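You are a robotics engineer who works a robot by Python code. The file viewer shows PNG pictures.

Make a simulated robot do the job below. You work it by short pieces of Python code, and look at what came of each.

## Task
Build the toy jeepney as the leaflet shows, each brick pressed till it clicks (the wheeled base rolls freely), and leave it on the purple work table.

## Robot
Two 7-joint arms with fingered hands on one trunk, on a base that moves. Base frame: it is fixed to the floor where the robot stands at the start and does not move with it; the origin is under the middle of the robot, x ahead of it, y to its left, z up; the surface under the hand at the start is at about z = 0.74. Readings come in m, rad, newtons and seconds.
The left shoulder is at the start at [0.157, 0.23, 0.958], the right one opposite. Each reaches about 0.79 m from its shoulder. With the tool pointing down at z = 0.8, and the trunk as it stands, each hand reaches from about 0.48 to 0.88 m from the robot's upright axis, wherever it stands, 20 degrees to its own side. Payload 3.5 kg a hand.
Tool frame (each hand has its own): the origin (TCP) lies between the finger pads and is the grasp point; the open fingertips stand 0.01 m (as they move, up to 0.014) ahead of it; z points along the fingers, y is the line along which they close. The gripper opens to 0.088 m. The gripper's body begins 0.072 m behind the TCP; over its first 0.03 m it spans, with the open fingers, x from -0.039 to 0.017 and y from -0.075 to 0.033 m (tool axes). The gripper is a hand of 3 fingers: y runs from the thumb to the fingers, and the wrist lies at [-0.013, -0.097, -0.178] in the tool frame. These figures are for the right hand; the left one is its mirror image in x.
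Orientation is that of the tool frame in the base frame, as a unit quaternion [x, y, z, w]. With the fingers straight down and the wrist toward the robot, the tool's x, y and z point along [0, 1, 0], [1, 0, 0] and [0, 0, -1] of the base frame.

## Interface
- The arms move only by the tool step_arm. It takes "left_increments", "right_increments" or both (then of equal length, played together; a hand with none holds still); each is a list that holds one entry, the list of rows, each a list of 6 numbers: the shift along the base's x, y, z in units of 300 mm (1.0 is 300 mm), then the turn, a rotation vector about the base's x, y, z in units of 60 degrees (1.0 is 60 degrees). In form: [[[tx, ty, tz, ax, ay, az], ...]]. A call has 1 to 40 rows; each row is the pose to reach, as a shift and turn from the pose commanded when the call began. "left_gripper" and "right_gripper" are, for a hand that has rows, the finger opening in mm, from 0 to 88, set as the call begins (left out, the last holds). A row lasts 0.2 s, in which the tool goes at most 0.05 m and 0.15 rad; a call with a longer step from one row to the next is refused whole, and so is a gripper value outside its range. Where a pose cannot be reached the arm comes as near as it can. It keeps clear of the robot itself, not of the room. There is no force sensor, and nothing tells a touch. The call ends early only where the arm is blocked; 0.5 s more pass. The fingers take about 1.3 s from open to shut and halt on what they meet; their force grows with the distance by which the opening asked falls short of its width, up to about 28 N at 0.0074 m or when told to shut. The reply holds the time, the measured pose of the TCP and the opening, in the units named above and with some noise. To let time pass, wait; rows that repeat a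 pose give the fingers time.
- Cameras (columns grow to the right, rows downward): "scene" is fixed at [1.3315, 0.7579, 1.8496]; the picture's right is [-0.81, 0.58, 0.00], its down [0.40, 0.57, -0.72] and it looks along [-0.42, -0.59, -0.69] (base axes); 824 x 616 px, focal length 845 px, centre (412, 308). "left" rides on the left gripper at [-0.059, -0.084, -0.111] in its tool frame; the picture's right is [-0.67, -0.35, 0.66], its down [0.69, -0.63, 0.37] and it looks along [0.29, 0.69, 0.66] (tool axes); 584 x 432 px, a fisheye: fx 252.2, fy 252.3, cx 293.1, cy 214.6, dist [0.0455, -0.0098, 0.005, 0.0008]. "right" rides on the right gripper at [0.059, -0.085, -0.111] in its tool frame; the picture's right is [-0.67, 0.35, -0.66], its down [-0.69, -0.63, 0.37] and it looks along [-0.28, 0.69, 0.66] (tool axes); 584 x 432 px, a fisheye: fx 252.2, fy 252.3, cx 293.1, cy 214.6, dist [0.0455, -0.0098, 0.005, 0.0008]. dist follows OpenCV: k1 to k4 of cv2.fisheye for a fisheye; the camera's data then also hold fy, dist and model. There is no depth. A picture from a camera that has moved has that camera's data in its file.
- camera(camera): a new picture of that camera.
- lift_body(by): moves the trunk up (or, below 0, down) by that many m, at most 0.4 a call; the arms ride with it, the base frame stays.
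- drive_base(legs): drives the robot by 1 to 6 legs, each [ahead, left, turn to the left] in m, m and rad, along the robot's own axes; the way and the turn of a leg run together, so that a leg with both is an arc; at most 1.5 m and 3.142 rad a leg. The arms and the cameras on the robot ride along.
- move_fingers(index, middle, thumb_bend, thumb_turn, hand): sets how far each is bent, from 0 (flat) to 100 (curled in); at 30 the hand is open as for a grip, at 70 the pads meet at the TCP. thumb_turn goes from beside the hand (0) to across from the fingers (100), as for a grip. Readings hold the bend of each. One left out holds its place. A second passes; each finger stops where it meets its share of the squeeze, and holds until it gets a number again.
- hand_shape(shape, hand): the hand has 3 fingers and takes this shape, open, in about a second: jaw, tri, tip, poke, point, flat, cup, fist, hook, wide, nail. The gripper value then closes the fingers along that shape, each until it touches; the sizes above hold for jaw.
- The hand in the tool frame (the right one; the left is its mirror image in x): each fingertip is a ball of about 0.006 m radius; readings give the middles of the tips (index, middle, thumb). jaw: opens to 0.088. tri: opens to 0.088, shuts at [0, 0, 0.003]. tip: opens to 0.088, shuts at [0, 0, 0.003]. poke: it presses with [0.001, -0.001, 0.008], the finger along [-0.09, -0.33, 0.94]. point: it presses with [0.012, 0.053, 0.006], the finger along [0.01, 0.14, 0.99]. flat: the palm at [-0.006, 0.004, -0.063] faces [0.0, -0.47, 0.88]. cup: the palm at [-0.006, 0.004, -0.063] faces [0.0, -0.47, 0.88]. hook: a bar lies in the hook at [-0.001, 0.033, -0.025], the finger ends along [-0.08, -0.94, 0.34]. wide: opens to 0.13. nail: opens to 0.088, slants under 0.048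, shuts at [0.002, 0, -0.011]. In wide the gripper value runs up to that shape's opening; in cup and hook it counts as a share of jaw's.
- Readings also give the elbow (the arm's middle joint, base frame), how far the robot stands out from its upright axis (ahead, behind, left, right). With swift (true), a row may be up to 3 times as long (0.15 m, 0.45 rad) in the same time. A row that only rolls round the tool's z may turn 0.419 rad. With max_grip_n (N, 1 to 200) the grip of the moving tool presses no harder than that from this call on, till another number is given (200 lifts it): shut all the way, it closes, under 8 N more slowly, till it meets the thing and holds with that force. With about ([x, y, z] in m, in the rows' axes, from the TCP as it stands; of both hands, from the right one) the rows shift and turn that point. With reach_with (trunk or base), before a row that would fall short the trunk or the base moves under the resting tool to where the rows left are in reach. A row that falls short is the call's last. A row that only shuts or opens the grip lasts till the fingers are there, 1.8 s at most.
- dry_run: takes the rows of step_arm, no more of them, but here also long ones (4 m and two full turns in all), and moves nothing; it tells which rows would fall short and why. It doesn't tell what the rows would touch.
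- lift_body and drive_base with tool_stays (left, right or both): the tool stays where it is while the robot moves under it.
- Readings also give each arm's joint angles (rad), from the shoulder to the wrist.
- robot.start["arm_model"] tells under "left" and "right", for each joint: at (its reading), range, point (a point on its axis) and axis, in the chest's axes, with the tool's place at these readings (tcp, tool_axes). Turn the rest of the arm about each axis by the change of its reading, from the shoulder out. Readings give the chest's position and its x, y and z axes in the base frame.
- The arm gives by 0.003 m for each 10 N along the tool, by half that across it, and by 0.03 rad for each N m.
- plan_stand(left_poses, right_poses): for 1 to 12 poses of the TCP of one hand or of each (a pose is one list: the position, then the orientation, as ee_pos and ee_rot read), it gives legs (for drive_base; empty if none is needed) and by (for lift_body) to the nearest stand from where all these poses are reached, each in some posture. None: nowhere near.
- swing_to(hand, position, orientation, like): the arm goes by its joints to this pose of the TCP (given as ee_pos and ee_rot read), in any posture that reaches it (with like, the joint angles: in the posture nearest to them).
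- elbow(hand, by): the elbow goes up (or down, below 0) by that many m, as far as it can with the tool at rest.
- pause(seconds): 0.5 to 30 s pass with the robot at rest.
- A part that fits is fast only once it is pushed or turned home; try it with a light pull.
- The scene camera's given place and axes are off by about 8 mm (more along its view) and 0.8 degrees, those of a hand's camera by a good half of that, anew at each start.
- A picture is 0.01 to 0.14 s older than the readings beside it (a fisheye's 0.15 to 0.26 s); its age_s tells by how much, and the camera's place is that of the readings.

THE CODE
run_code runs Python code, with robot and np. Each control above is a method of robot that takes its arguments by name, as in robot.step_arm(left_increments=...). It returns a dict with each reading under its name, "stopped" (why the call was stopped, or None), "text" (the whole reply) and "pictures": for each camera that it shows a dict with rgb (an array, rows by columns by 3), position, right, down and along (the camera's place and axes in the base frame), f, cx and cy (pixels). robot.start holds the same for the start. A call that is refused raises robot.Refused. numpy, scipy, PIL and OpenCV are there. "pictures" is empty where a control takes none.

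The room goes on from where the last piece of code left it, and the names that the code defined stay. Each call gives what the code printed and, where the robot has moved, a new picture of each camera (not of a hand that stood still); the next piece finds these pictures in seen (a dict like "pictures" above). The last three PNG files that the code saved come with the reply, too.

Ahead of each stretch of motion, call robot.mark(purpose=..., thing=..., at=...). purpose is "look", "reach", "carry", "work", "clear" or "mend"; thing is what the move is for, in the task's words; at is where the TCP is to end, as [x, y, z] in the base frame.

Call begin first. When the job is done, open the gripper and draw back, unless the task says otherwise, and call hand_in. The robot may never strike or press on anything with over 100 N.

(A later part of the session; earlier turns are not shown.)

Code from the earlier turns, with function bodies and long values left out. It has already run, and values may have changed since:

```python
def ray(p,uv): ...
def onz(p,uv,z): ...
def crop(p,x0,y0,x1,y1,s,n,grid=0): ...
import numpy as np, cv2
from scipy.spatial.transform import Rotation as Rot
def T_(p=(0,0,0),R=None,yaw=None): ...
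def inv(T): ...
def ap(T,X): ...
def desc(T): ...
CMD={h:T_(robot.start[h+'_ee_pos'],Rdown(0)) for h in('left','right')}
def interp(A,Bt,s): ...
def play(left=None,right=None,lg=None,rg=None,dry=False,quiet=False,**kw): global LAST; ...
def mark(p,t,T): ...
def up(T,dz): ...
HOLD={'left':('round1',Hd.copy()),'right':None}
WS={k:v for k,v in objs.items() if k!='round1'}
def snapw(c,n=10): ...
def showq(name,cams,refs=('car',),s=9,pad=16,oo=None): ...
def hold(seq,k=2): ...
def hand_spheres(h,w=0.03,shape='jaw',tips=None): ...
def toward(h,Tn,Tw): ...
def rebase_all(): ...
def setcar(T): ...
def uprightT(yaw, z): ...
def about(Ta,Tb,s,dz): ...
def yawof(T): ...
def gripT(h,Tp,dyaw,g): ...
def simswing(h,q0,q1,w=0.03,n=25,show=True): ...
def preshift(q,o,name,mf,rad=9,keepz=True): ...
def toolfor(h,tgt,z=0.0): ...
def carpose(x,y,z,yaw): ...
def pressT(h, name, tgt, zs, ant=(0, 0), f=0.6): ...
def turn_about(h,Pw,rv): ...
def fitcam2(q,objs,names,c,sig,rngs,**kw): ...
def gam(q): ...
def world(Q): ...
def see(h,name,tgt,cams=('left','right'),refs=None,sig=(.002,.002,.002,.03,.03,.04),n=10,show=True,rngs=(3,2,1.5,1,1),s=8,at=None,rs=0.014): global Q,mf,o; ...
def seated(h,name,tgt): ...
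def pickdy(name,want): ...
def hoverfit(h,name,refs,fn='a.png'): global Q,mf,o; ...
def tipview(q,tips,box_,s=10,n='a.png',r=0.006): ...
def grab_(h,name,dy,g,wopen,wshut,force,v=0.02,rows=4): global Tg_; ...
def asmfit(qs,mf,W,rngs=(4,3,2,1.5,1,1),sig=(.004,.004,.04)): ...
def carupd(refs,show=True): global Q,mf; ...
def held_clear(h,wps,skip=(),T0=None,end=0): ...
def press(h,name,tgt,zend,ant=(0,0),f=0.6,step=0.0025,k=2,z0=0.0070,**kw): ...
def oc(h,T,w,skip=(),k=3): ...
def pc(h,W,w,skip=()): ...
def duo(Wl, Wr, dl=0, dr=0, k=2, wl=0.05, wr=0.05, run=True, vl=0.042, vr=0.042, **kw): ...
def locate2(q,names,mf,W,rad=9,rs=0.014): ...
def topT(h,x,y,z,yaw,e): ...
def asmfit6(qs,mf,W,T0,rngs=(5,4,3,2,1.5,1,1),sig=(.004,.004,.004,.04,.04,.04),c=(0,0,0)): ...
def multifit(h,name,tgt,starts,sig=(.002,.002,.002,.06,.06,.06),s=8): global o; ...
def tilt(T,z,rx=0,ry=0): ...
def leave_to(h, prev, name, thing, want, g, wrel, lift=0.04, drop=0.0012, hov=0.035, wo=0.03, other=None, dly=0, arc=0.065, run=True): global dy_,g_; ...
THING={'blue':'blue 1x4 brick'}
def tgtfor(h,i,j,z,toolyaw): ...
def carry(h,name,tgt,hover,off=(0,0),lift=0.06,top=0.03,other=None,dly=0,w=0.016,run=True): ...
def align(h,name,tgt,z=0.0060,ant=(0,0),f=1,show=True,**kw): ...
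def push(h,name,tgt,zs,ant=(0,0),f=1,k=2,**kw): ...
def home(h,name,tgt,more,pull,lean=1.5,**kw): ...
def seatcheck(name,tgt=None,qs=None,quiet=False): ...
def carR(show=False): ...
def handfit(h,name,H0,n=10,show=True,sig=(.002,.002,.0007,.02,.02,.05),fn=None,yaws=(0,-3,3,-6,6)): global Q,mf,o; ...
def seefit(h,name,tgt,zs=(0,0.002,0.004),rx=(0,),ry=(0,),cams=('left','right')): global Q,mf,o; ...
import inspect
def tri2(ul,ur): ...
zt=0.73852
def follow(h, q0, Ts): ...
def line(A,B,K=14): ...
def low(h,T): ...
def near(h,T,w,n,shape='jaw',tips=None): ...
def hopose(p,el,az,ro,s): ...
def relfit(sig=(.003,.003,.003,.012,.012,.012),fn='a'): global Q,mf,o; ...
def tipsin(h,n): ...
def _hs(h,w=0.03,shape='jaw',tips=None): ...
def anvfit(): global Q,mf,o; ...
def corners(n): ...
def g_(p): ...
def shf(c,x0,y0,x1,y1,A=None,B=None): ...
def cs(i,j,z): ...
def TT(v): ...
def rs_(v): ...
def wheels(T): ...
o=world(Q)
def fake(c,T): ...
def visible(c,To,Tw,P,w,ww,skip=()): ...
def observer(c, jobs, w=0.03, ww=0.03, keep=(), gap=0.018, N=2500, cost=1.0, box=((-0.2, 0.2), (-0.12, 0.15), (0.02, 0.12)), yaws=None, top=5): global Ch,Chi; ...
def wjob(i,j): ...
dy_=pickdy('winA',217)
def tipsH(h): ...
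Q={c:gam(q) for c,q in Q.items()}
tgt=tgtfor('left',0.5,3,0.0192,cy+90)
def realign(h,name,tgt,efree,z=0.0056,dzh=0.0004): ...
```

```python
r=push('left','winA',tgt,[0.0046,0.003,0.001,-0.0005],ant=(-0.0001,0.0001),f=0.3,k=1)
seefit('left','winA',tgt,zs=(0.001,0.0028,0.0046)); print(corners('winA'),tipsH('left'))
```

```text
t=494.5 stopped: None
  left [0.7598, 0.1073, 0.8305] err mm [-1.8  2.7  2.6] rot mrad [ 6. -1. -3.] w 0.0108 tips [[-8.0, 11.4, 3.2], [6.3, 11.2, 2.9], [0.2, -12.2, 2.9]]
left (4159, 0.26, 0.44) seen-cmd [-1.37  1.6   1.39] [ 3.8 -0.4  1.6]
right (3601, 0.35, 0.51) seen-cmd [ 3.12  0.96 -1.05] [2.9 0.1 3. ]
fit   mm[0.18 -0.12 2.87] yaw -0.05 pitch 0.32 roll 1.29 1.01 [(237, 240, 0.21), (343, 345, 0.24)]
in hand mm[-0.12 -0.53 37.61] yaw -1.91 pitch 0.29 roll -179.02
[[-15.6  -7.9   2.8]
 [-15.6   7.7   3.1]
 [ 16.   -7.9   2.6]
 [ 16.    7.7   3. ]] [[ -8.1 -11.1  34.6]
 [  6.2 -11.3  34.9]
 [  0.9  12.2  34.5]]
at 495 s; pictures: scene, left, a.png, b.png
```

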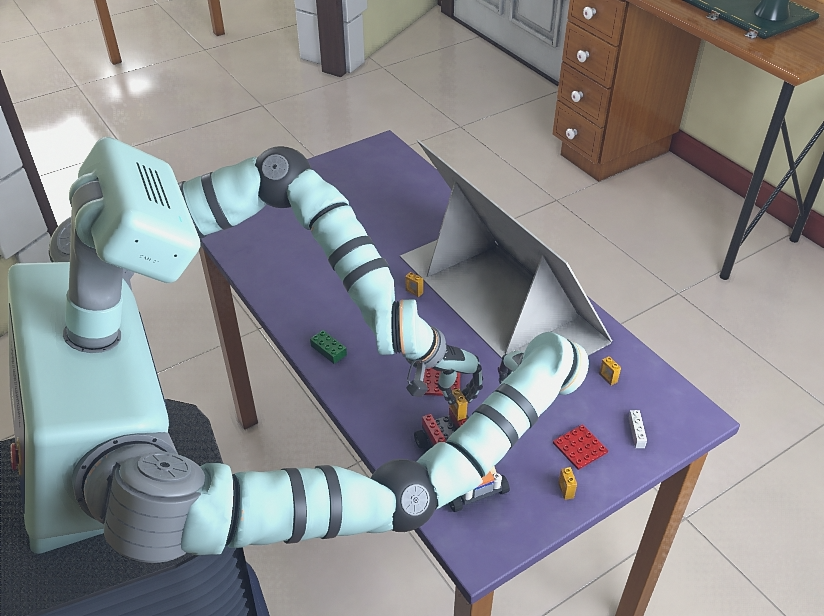

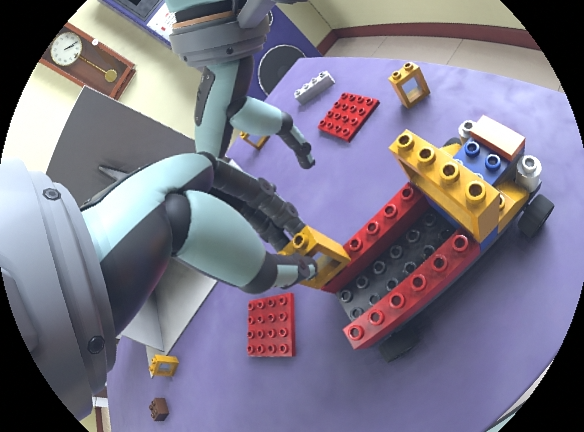

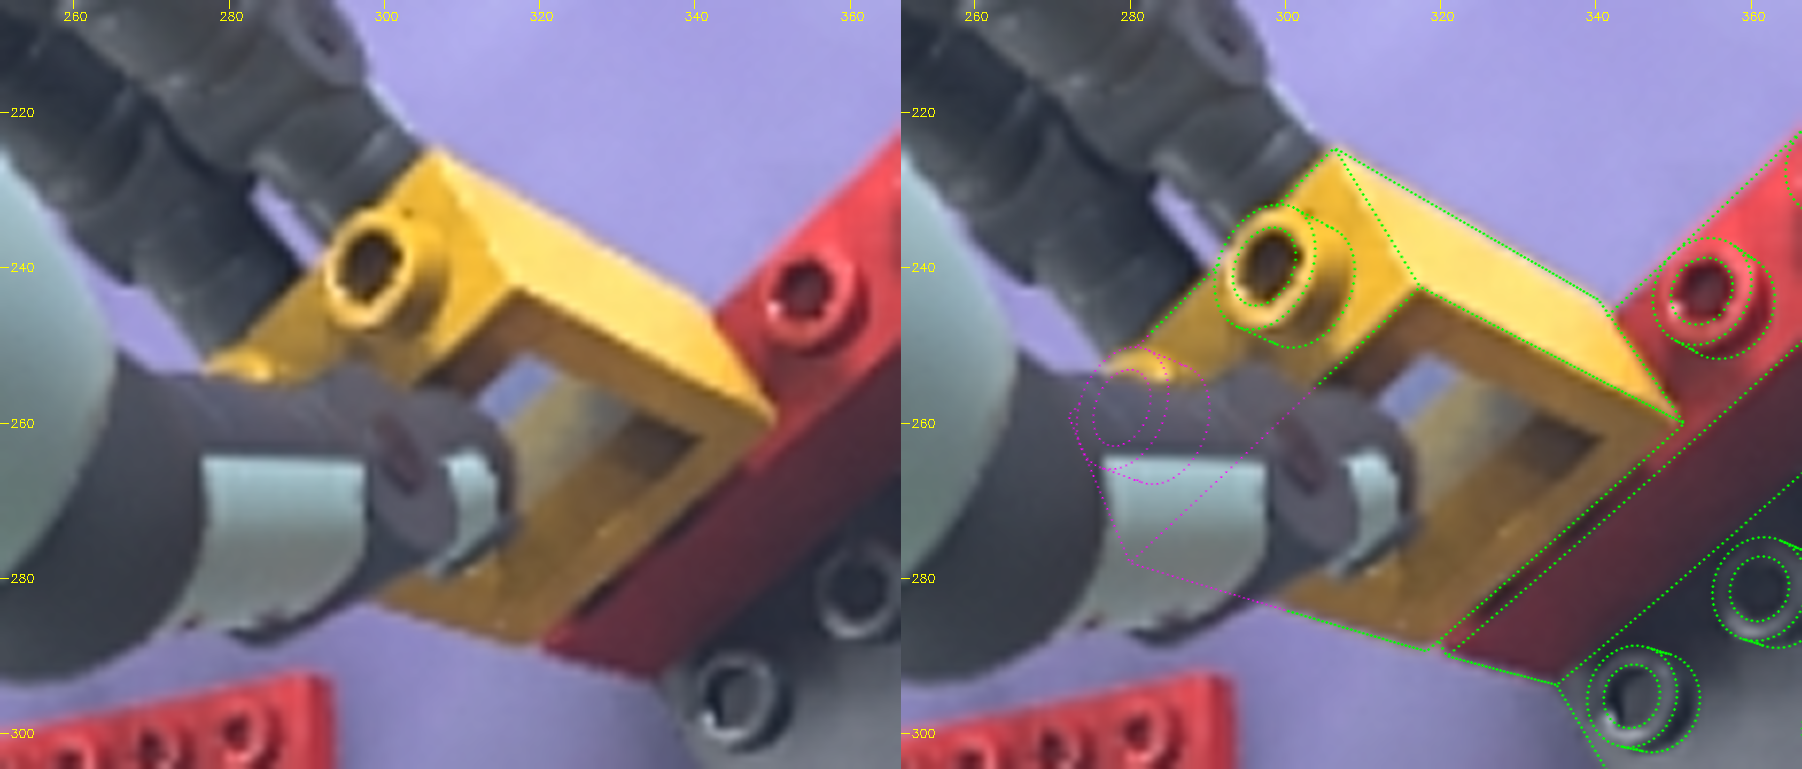

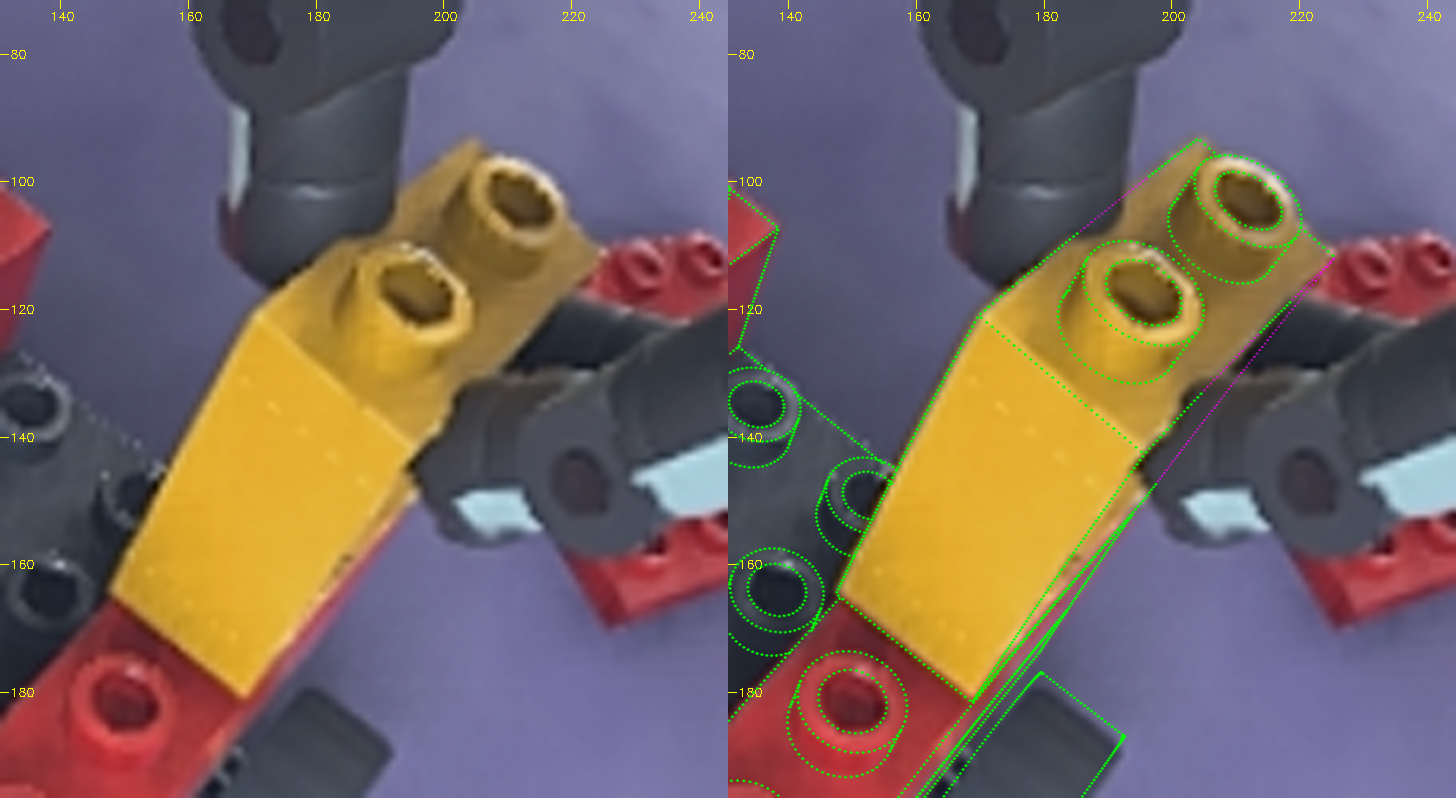

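```python
def home2(h,name,tgt,more,back,wmin,lean=1.0,show=False):
    # press 'more' deeper, then rise to 'back' over the present command (a light pull), unless the fingers slipped
    C0=CMD[h]; P=o[name][1]; rv=Rot.from_matrix(tgt[:3,:3]@P[:3,:3].T).as_rotvec(); rv[2]=0
    B=up(turn_about(h,P[:3,3],rv*lean),-more); n=int(np.ceil(more/0.002)); E=up(B,more+back)
    r=play(**{h:[interp(C0,B,(i+1)/n) for i in range(n)]+[B,B]})
    if r[h+'_grip_width']<wmin: print('SLIPPED, no pull'); return False
    r=play(**{h:hold([interp(B,E,.55),E],1)})
    see(h,name,tgt,at=tgt,rs=0.02,rngs=(2,1.5,1,1),show=show); seatcheck(name,tgt); return True
home2('left','winA',tgt,0.0056,0.0018,0.008,show=True)
```

```text
t=495.6 stopped: None
  left [0.7598, 0.1061, 0.8271] err mm [-2.7  1.5  4.8] rot mrad [ 9.  2. -0.] w 0.0111 tips [[-7.4, 11.2, 2.8], [6.3, 11.2, 2.9], [-0.1, -13.0, 2.7]]
t=496.5 stopped: None
  left [0.7609, 0.105, 0.8287] err mm [-1.6  0.4 -1. ] rot mrad [ 5. -3.  1.] w 0.011 tips [[-7.4, 11.2, 2.8], [6.3, 11.2, 2.9], [-0.1, -13.0, 2.7]]
left (4210, 0.27, 0.45) seen-cmd [-1.3   1.58 -2.61] [ 4.7 -1.4  6.6]
right (3583, 0.31, 0.5) seen-cmd [ 3.03  0.61 -1.54] [ 3.3 -0.7  8.4]
prior mm[0.00 0.00 0.00] yaw 0.00 pitch 0.00 roll 0.00
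fit   mm[0.26 -0.08 0.01] yaw 0.09 pitch -0.22 roll -0.23 [(237, 239, 0.2), (334, 345, 0.23)] [0.13 0.11 0.11 3.19 4.11 4.75]
in hand mm[-0.00 -0.48 38.27] yaw -1.75 pitch 0.56 roll -179.29
winA gap mm (rear-near, rear-far, front-near, front-far) [-0.07 -0.03  0.01  0.04] [(237, 239, 0.24), (332, 343, 0.23)] sd 0.11
at 497 s; pictures: scene, a.png, b.png
```

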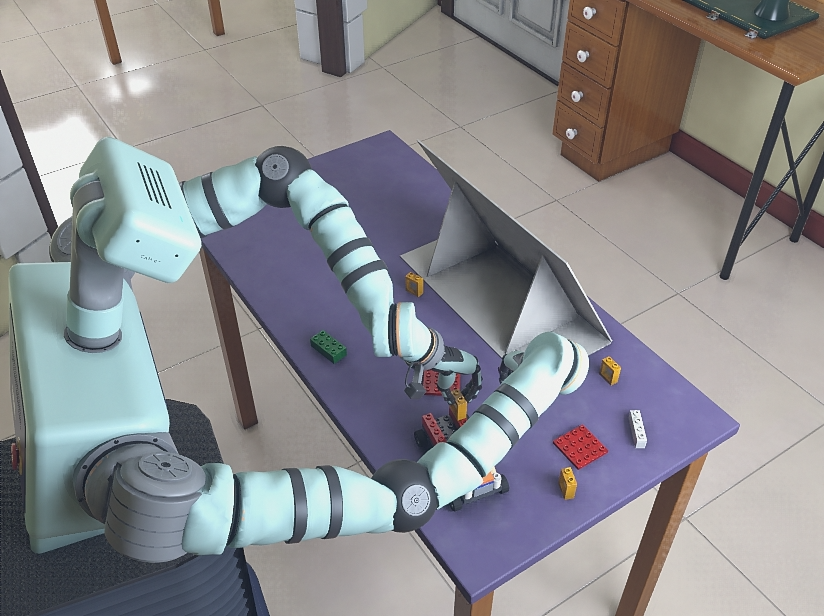

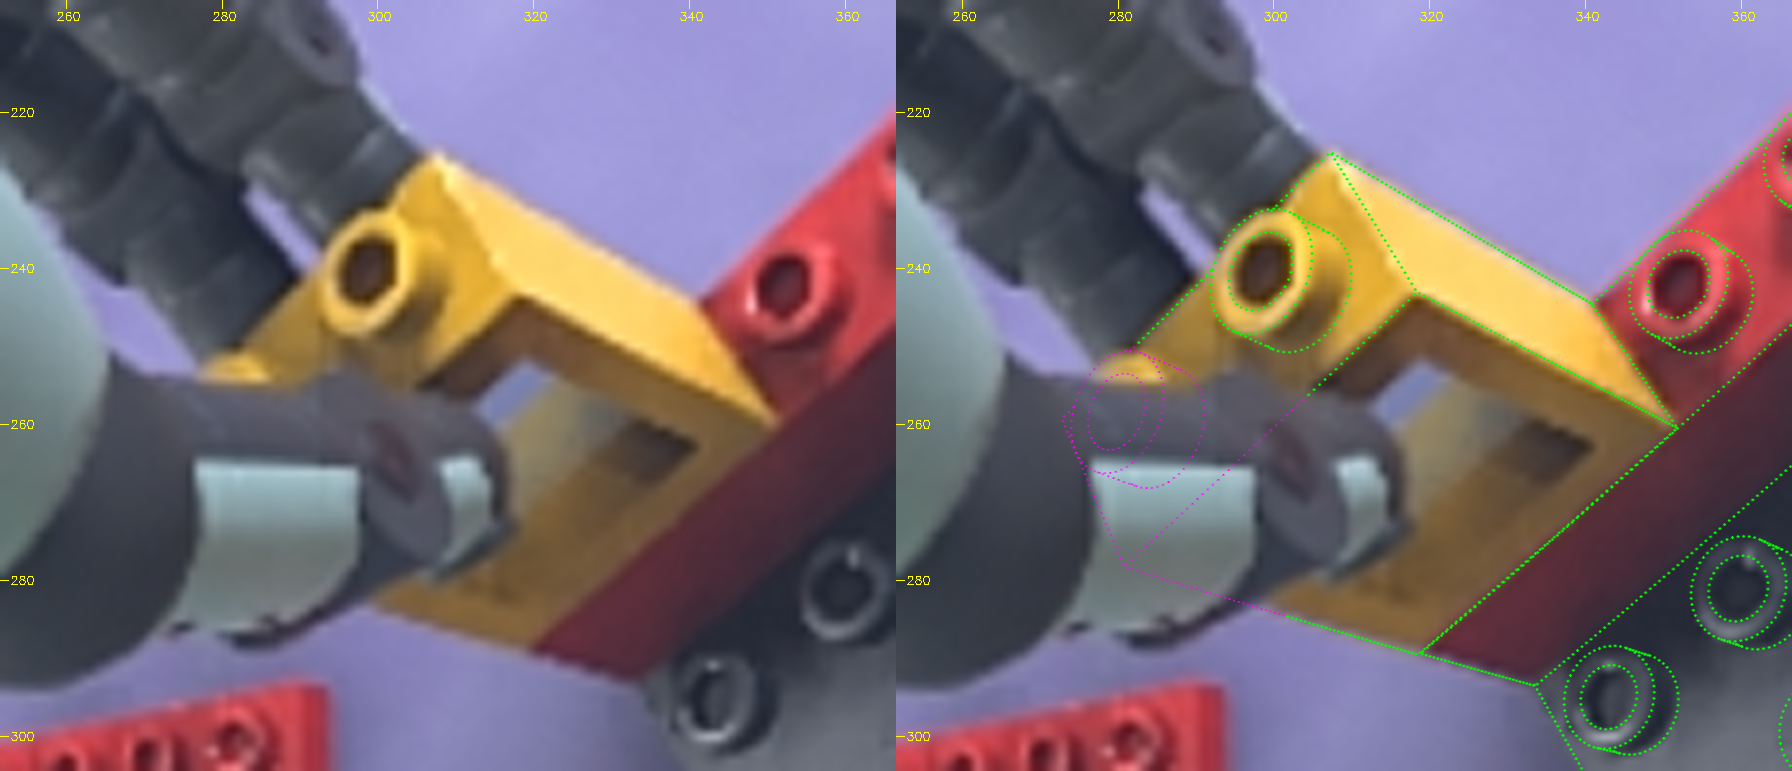

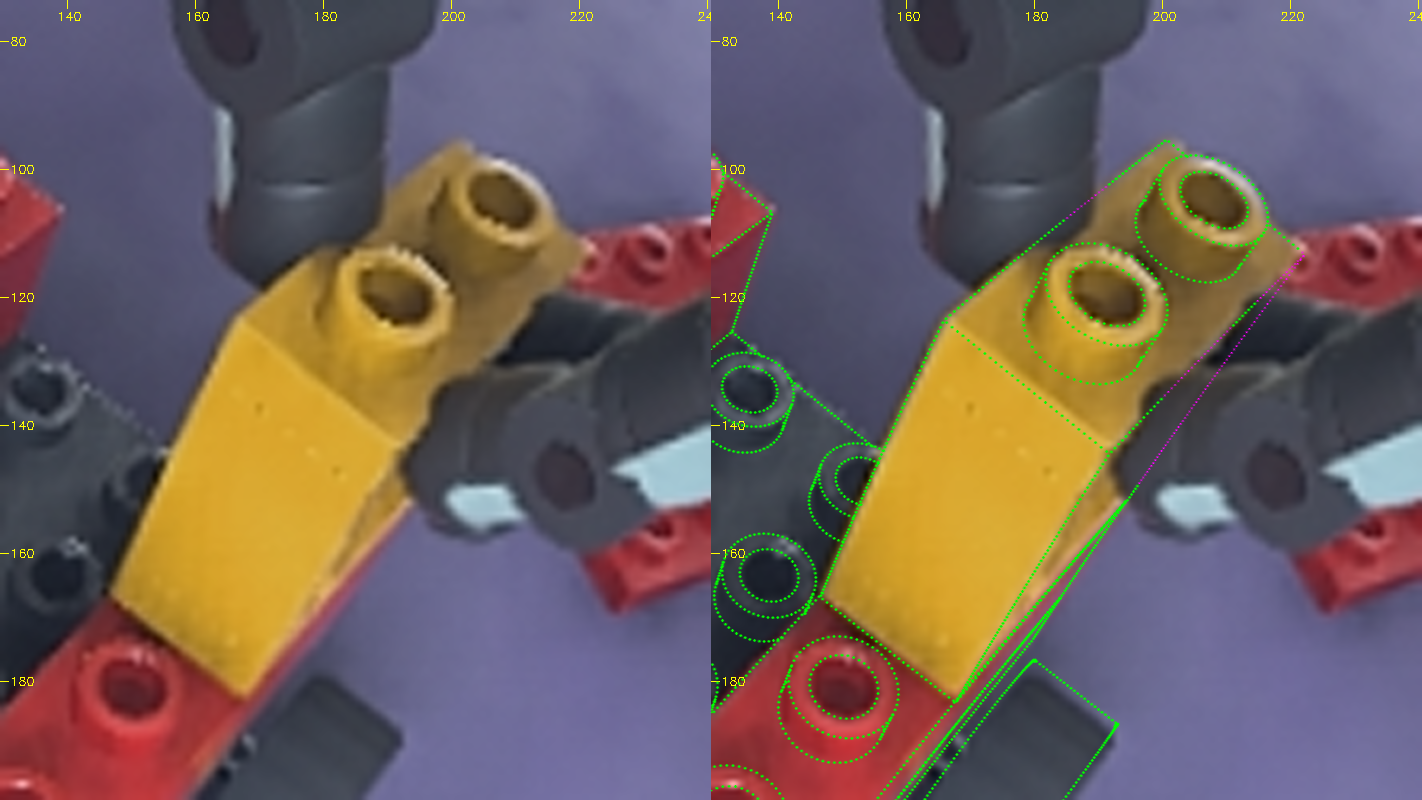

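```python
seated('left','winA',tgt)
QS=gam(snapw('scene',3)); crop(QS,390,160,490,310,6,'a.png'); crop(Q['right'],280,20,480,220,4,'b.png')
print((onz(QS,np.array([[429.,275],[506,352],[401,256],[532,384]]),zt+0.003)*1000).round())
```

```text
[[ 563. -232.  742.]
 [ 577.   19.  742.]
 [ 574. -312.  742.]
 [ 590.  104.  742.]]
at 497 s; pictures: a.png, b.png
```

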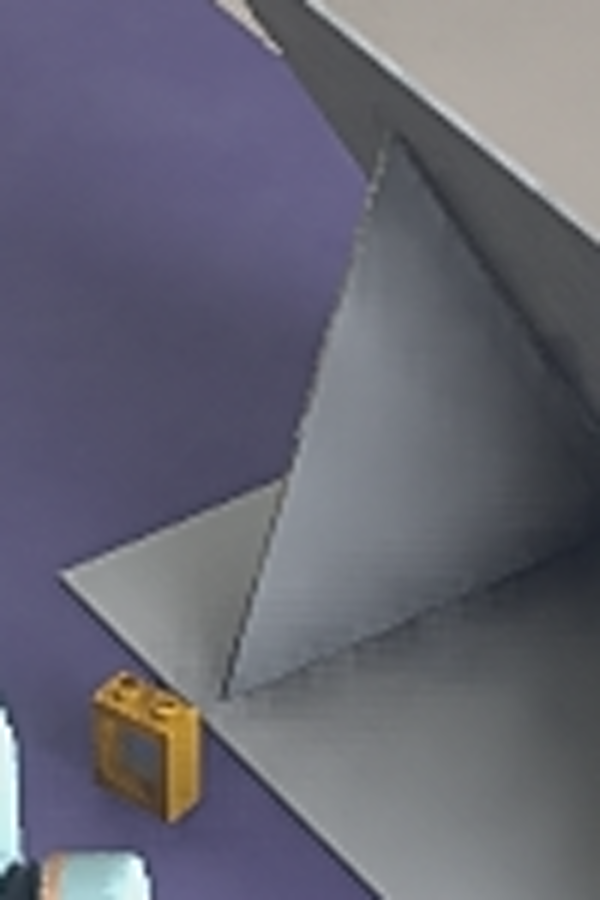

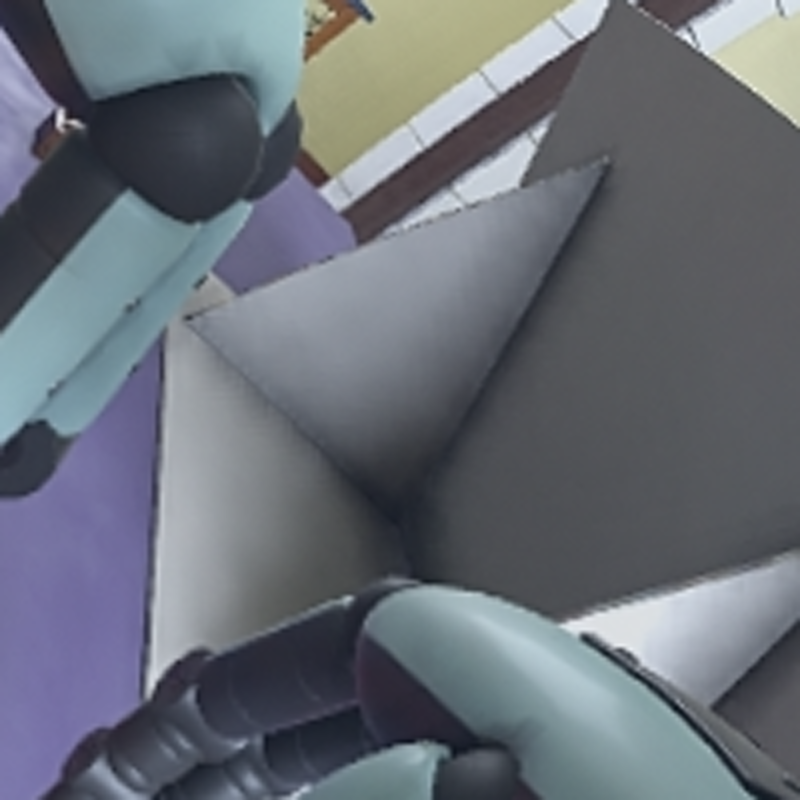

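```python
def triq(pairs):
    A=np.zeros((3,3)); b=np.zeros(3)
    for q,u in pairs:
        d=np.ravel(ray(q,np.array(u,float))); d=d/np.linalg.norm(d); P=np.eye(3)-np.outer(d,d); A+=P; b+=P@q['position']
    return np.linalg.solve(A,b)
rf=triq([(QS,(390+222/6,160+698/6)),(Q['right'],(280+186/4,20+319/4))]); rt=triq([(QS,(390+390/6,160+130/6)),(Q['right'],(280+608/4,20+157/4))]); print(rf.round(3),rt.round(3))
SEG=[(rf,rt),(rf+[0.014,0.251,0],rt+[0.014,0.251,0]),(np.array([0.555,0.107,1.005]),np.array([0.534,-0.312,1.005]))]
def standclear(h,T,w):
    S,R=hand_spheres(h,w); S=ap(T,S); out=[]
    for a,b in SEG:
        t=np.clip((S-a)@(b-a)/((b-a)@(b-a)),0,1); out.append(int((np.linalg.norm(S-a-t[:,None]*(b-a),axis=1)-R).min()*1000))
    return out
Tg=gripT('left',WS['winB'][1],pickdy('winB',193),(0,0,0.0394))
for z in(0,0.03,0.07,0.1): print(z,standclear('left',up(Tg,z),0.031))
leave_to('left','winA','winB',THING['winB'],193,(0,0,0.0394),31,lift=0.03,drop=0.0008,hov=0.026,arc=0.06,run=False)
```

```text
[ 0.571 -0.23   0.742] [ 0.51  -0.231  0.945]
0 [21, 186, 124]
0.03 [29, 192, 109]
0.07 [39, 200, 78]
0.1 [48, 207, 61]
mm[614.98 -212.42 777.92] yaw -76.09 pitch 0.00 roll 180.00 at grip [(15, 'leaflet'), (64, 'brown'), (152, 'roofA')] way [('leaflet', 20), ('red1', 31), ('red2', 32), ('car', 47)]
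hand gap 24
every row is in reach
at 497 s; pictures: scene
```

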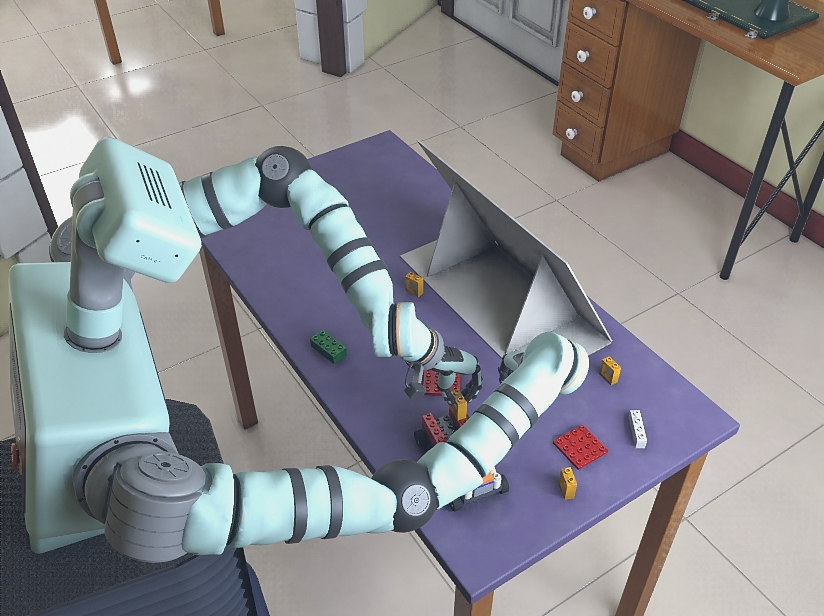

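```python
lt_src=inspect.getsource(leave_to).replace("pc(h,W,wrel/1000,[prev,name])","pc(h,W,wrel/1000,[name])"); exec(lt_src)
r=leave_to('left','winA','winB',THING['winB'],193,(0,0,0.0394),31,lift=0.04,drop=0.0,hov=0.026,arc=0.06)
carupd({'right':['winC','roofA','roofB','white','winD','green']},show=False); cy=yawof(WS['car'][1])
hoverfit('left','winB',['brown','roofA','green'])
```

```text
mm[614.98 -212.42 777.92] yaw -76.09 pitch 0.00 roll 180.00 at grip [(15, 'leaflet'), (64, 'brown'), (152, 'roofA')] way [('winA', 7), ('leaflet', 20), ('red1', 31), ('red2', 32)]
hand gap 24
every row is in reach
t=501.6 stopped: None
  left [0.6138, -0.2108, 0.8046] err mm [-1.2  1.6  0.7] rot mrad [-2.  1. -2.] w 0.0293 tips [[-7.5, 22.3, 4.8], [7.4, 21.8, 3.6], [-0.5, -22.4, 3.1]]
[2.051, 1.084, -2.033, 1.618, 1.445, -1.121, 1.984] tri
right (2075, 0.28, 0.36) seen-cmd [ 2.23  0.16 -0.45]
car moved mm[-0.78 0.13 0.00] yaw -0.26 pitch 0.00 roll 0.00 [0.02 0.02 0.43]
mm[798.41 163.06 769.66] yaw 77.02 pitch 0.00 roll 0.00
left (610, 0.25, 0.44) seen-cmd [-1.31 -0.98 -0.87] [ 1.9  2.  -4.3]
winB moved mm[-0.03 0.13 0.00] yaw 1.08 pitch 0.00 roll 0.00 [(253, 253, 0.19)] [0.1  0.11 0.   0.   0.   9.55]
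at 502 s; pictures: scene, left, a.png
```

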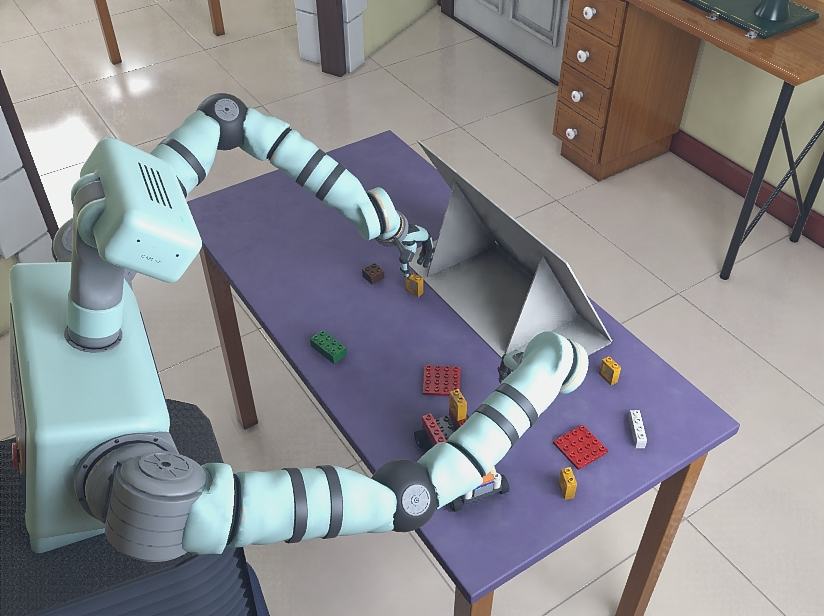

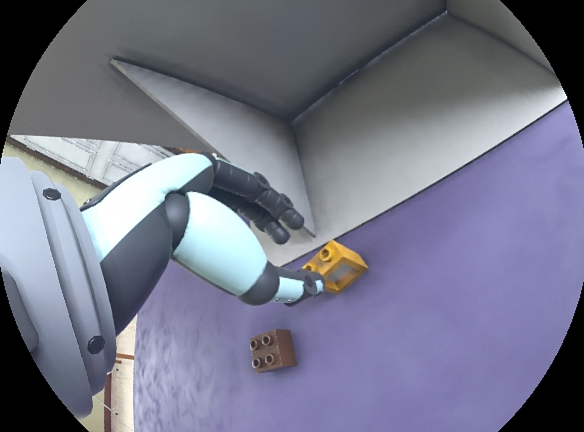

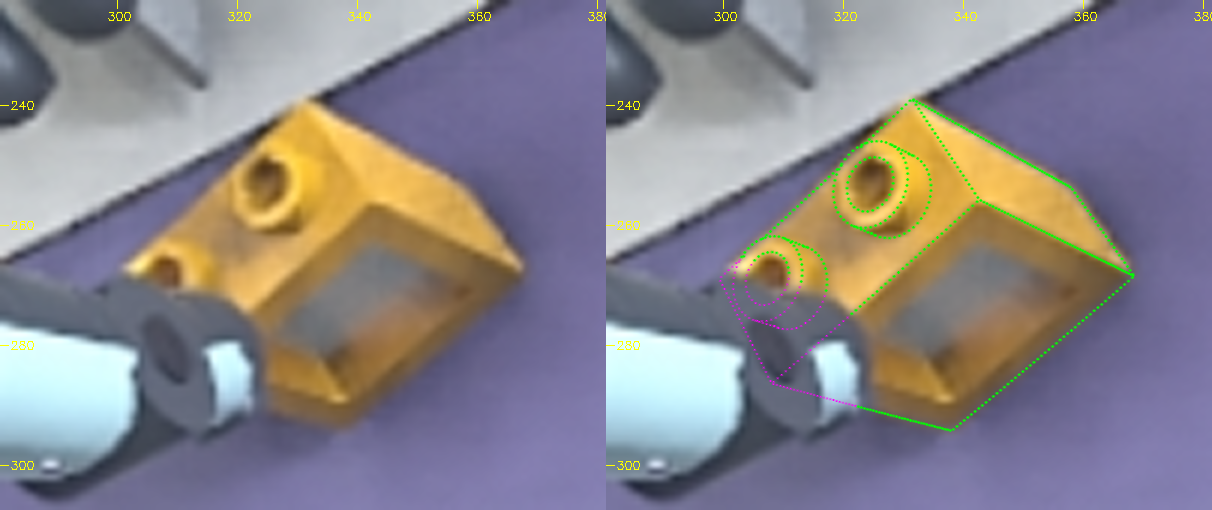

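```python
r=grab_('left','winB',dy_,(0,0,0.0393),None,6,12,v=0.012); tz=tipsH('left'); print(tz)
if 34.6<tz[:,2].mean()<37.6 and 0.009<r['left_grip_width']<0.014:
    tgt=tgtfor('left',0.5,0,0.0192,cy+90); print(desc(tgt))
    r=carry('left','winB',tgt,0.011,lift=0.05,top=0.022)
    if r: see('left','winB',tgt,sig=(.002,.002,.002,.05,.05,.05))
```

```text
t=504.7 stopped: None
  left [0.6154, -0.2094, 0.7798] err mm [-1.   2.   1.1] rot mrad [ 3. -2.  2.] w 0.0155 tips [[-7.7, 11.7, 2.6], [7.9, 11.6, 3.1], [0.4, -11.5, 1.2]]
left winB in hand mm[1.73 -0.79 39.30] yaw 0.49 pitch 0.24 roll -177.82 0.5 [(233, 237, 0.21)] [0.25 0.34 0.53 7.51 5.56 9.53]
[[ -9.2 -11.2  37.2]
 [  6.4 -11.   36.6]
 [ -1.3  12.1  37.7]]
at 505 s; pictures: scene, left, c.png
```

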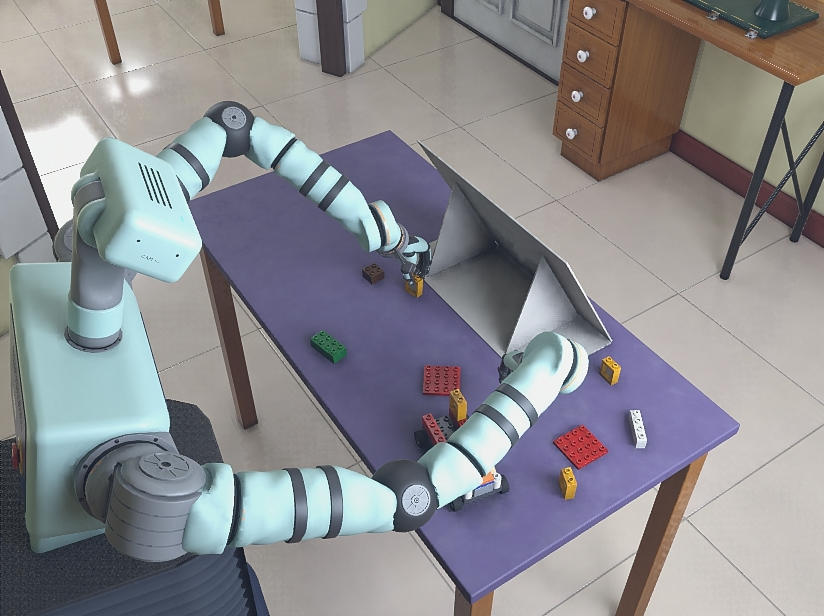

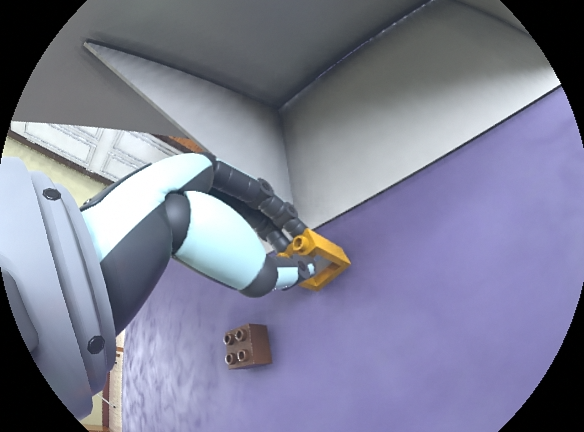

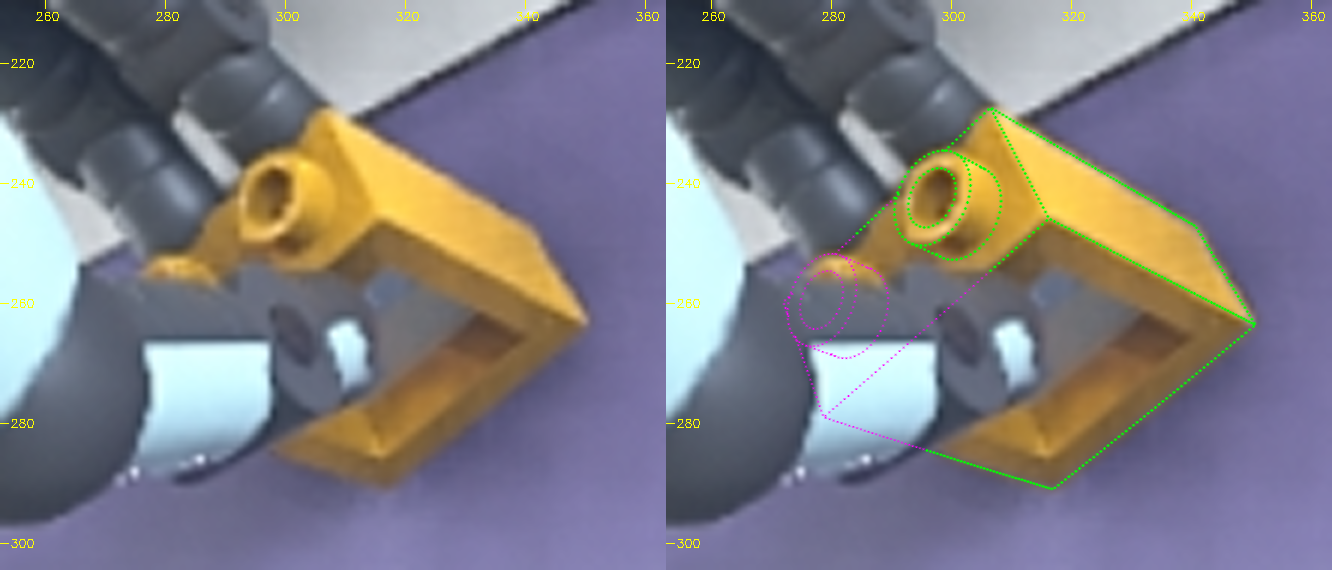

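```python
tgt=tgtfor('left',0.5,0,0.0192,cy+90); print(desc(tgt))
r=carry('left','winB',tgt,0.012,lift=0.05,top=0.022)
if r: see('left','winB',tgt,sig=(.002,.002,.002,.05,.05,.05)); print(tipsH('left'))
```

```text
mm[807.42 95.30 788.86] yaw -102.98 pitch 0.00 roll 0.00
held [('red2', 7.4), ('winA', 20.3), ('car', 26.6), ('red1', 33.2)] hand [('winA', 18), ('leaflet', 20), ('red2', 39), ('red1', 46)]
hand gap 63
every row is in reach
t=508.6 stopped: None
  left [0.8068, 0.0984, 0.8413] err mm [-1.6  1.7  1.1] rot mrad [-2. -2.  3.] w 0.0155 tips [[-7.7, 11.7, 2.6], [7.9, 11.9, 1.9], [0.4, -11.5, 1.2]]
[2.279, 0.421, -1.857, 1.688, 1.595, -1.342, 2.3]
left (3320, 0.3, 0.42) seen-cmd [-1.62  1.66 -1.13] [-3.9 -2.8  2.7]
right (3916, 0.34, 0.48) seen-cmd [ 2.84  1.01 -1.34] [ 2.4 -0.8  1.2]
prior mm[-1.12 -1.80 10.88] yaw 0.15 pitch -0.18 roll 0.21
fit   mm[-1.02 -1.46 10.90] yaw 0.57 pitch -0.51 roll 0.85 [(233, 236, 0.25), (294, 298, 0.29)] [0.11 0.11 0.1  3.7  3.92 4.95]
in hand mm[1.84 -1.13 39.27] yaw 0.09 pitch 0.59 roll -177.18
[[ -9.1 -11.   37.4]
 [  6.5 -11.2  37.9]
 [ -1.1  12.2  37.5]]
at 509 s; pictures: scene, left, a.png, b.png
```

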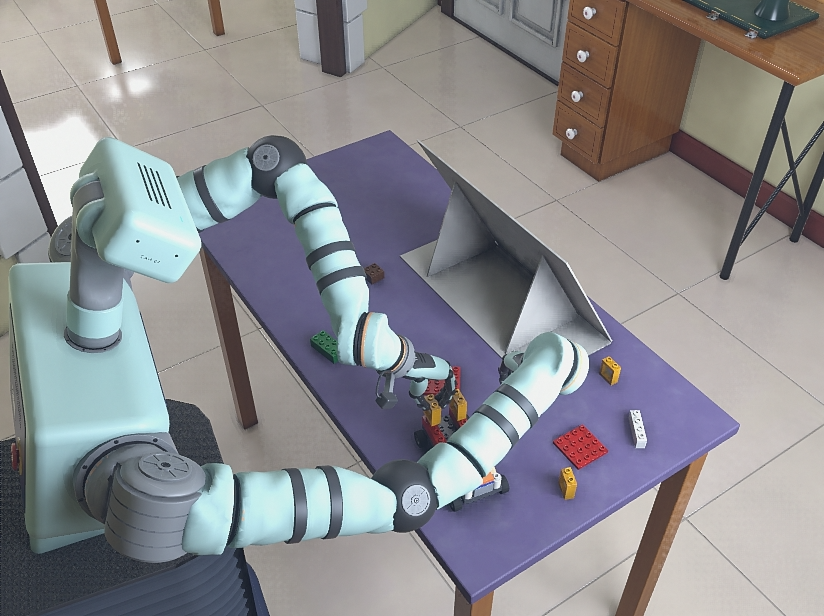

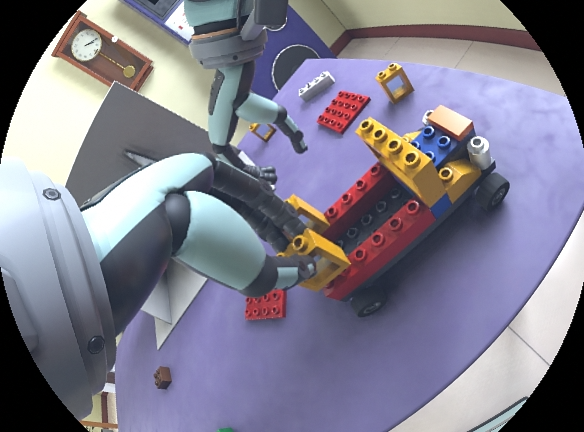

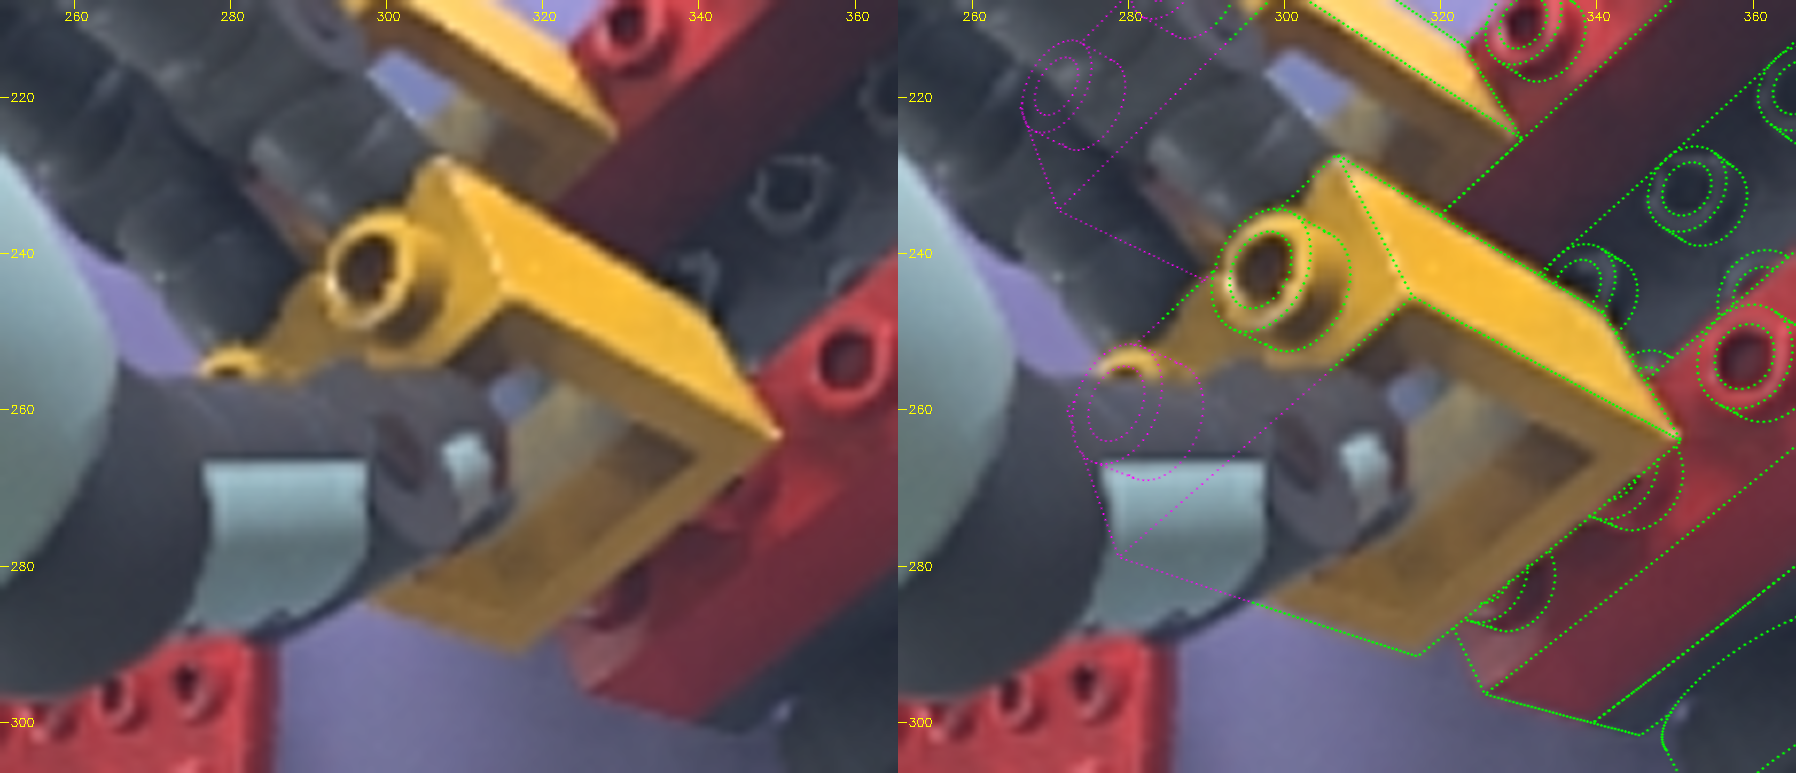

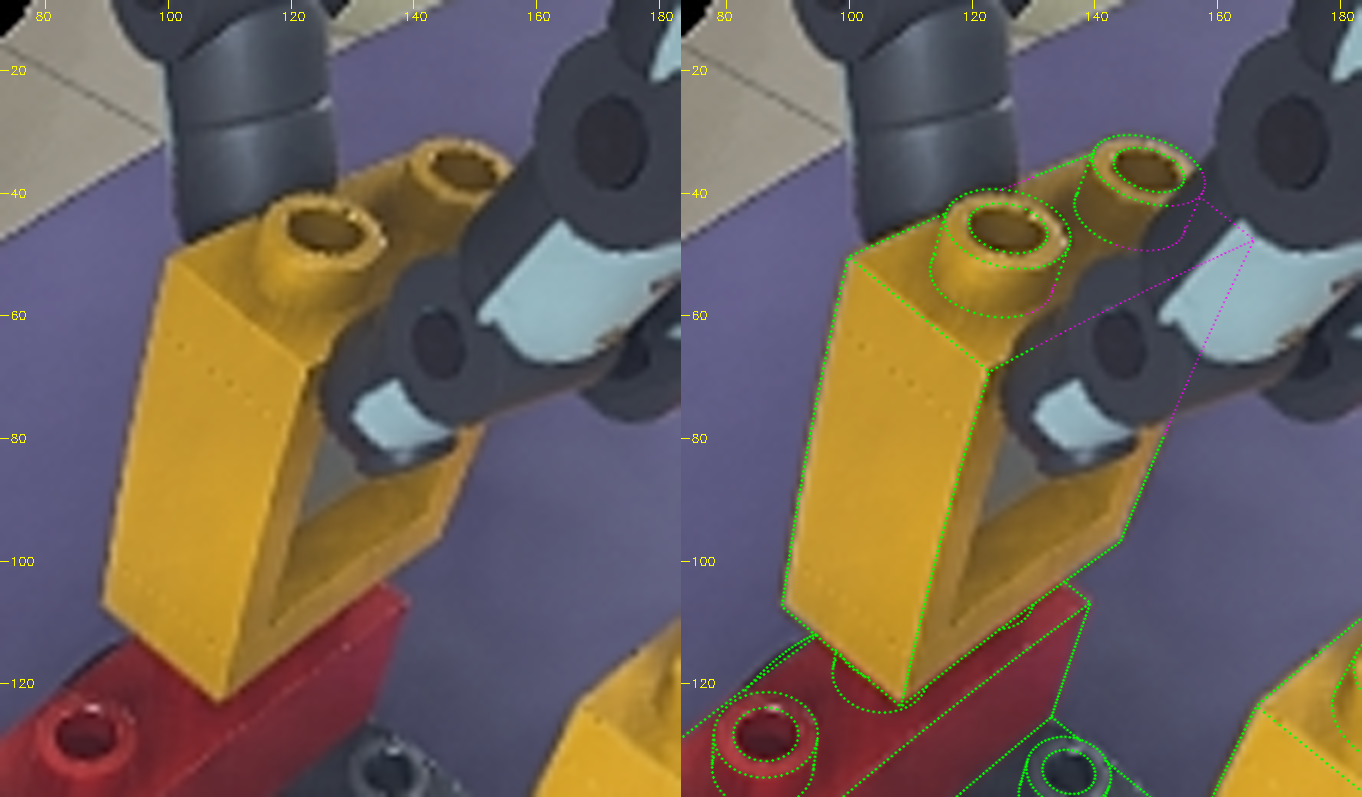

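```python
import inspect
align('left','winB',tgt,z=0.0058)
```

```text
left (3265, 0.3, 0.43) seen-cmd [-2.    0.72 -1.57] [ 0.2 -5.4  3.6]
right (3880, 0.33, 0.49) seen-cmd [ 2.75  0.87 -1.48] [ 2.9 -1.3  1.3]
prior mm[0.81 -0.09 5.35] yaw 0.05 pitch 0.26 roll 0.09
fit   mm[0.84 -0.21 5.23] yaw 0.05 pitch 0.33 roll 0.09 [(233, 236, 0.21), (277, 285, 0.33)] [0.12 0.12 0.1  3.87 4.06 5.16]
in hand mm[1.88 -1.02 39.40] yaw 0.08 pitch 0.52 roll -177.17
at 510 s; pictures: scene, left, a.png, b.png
```

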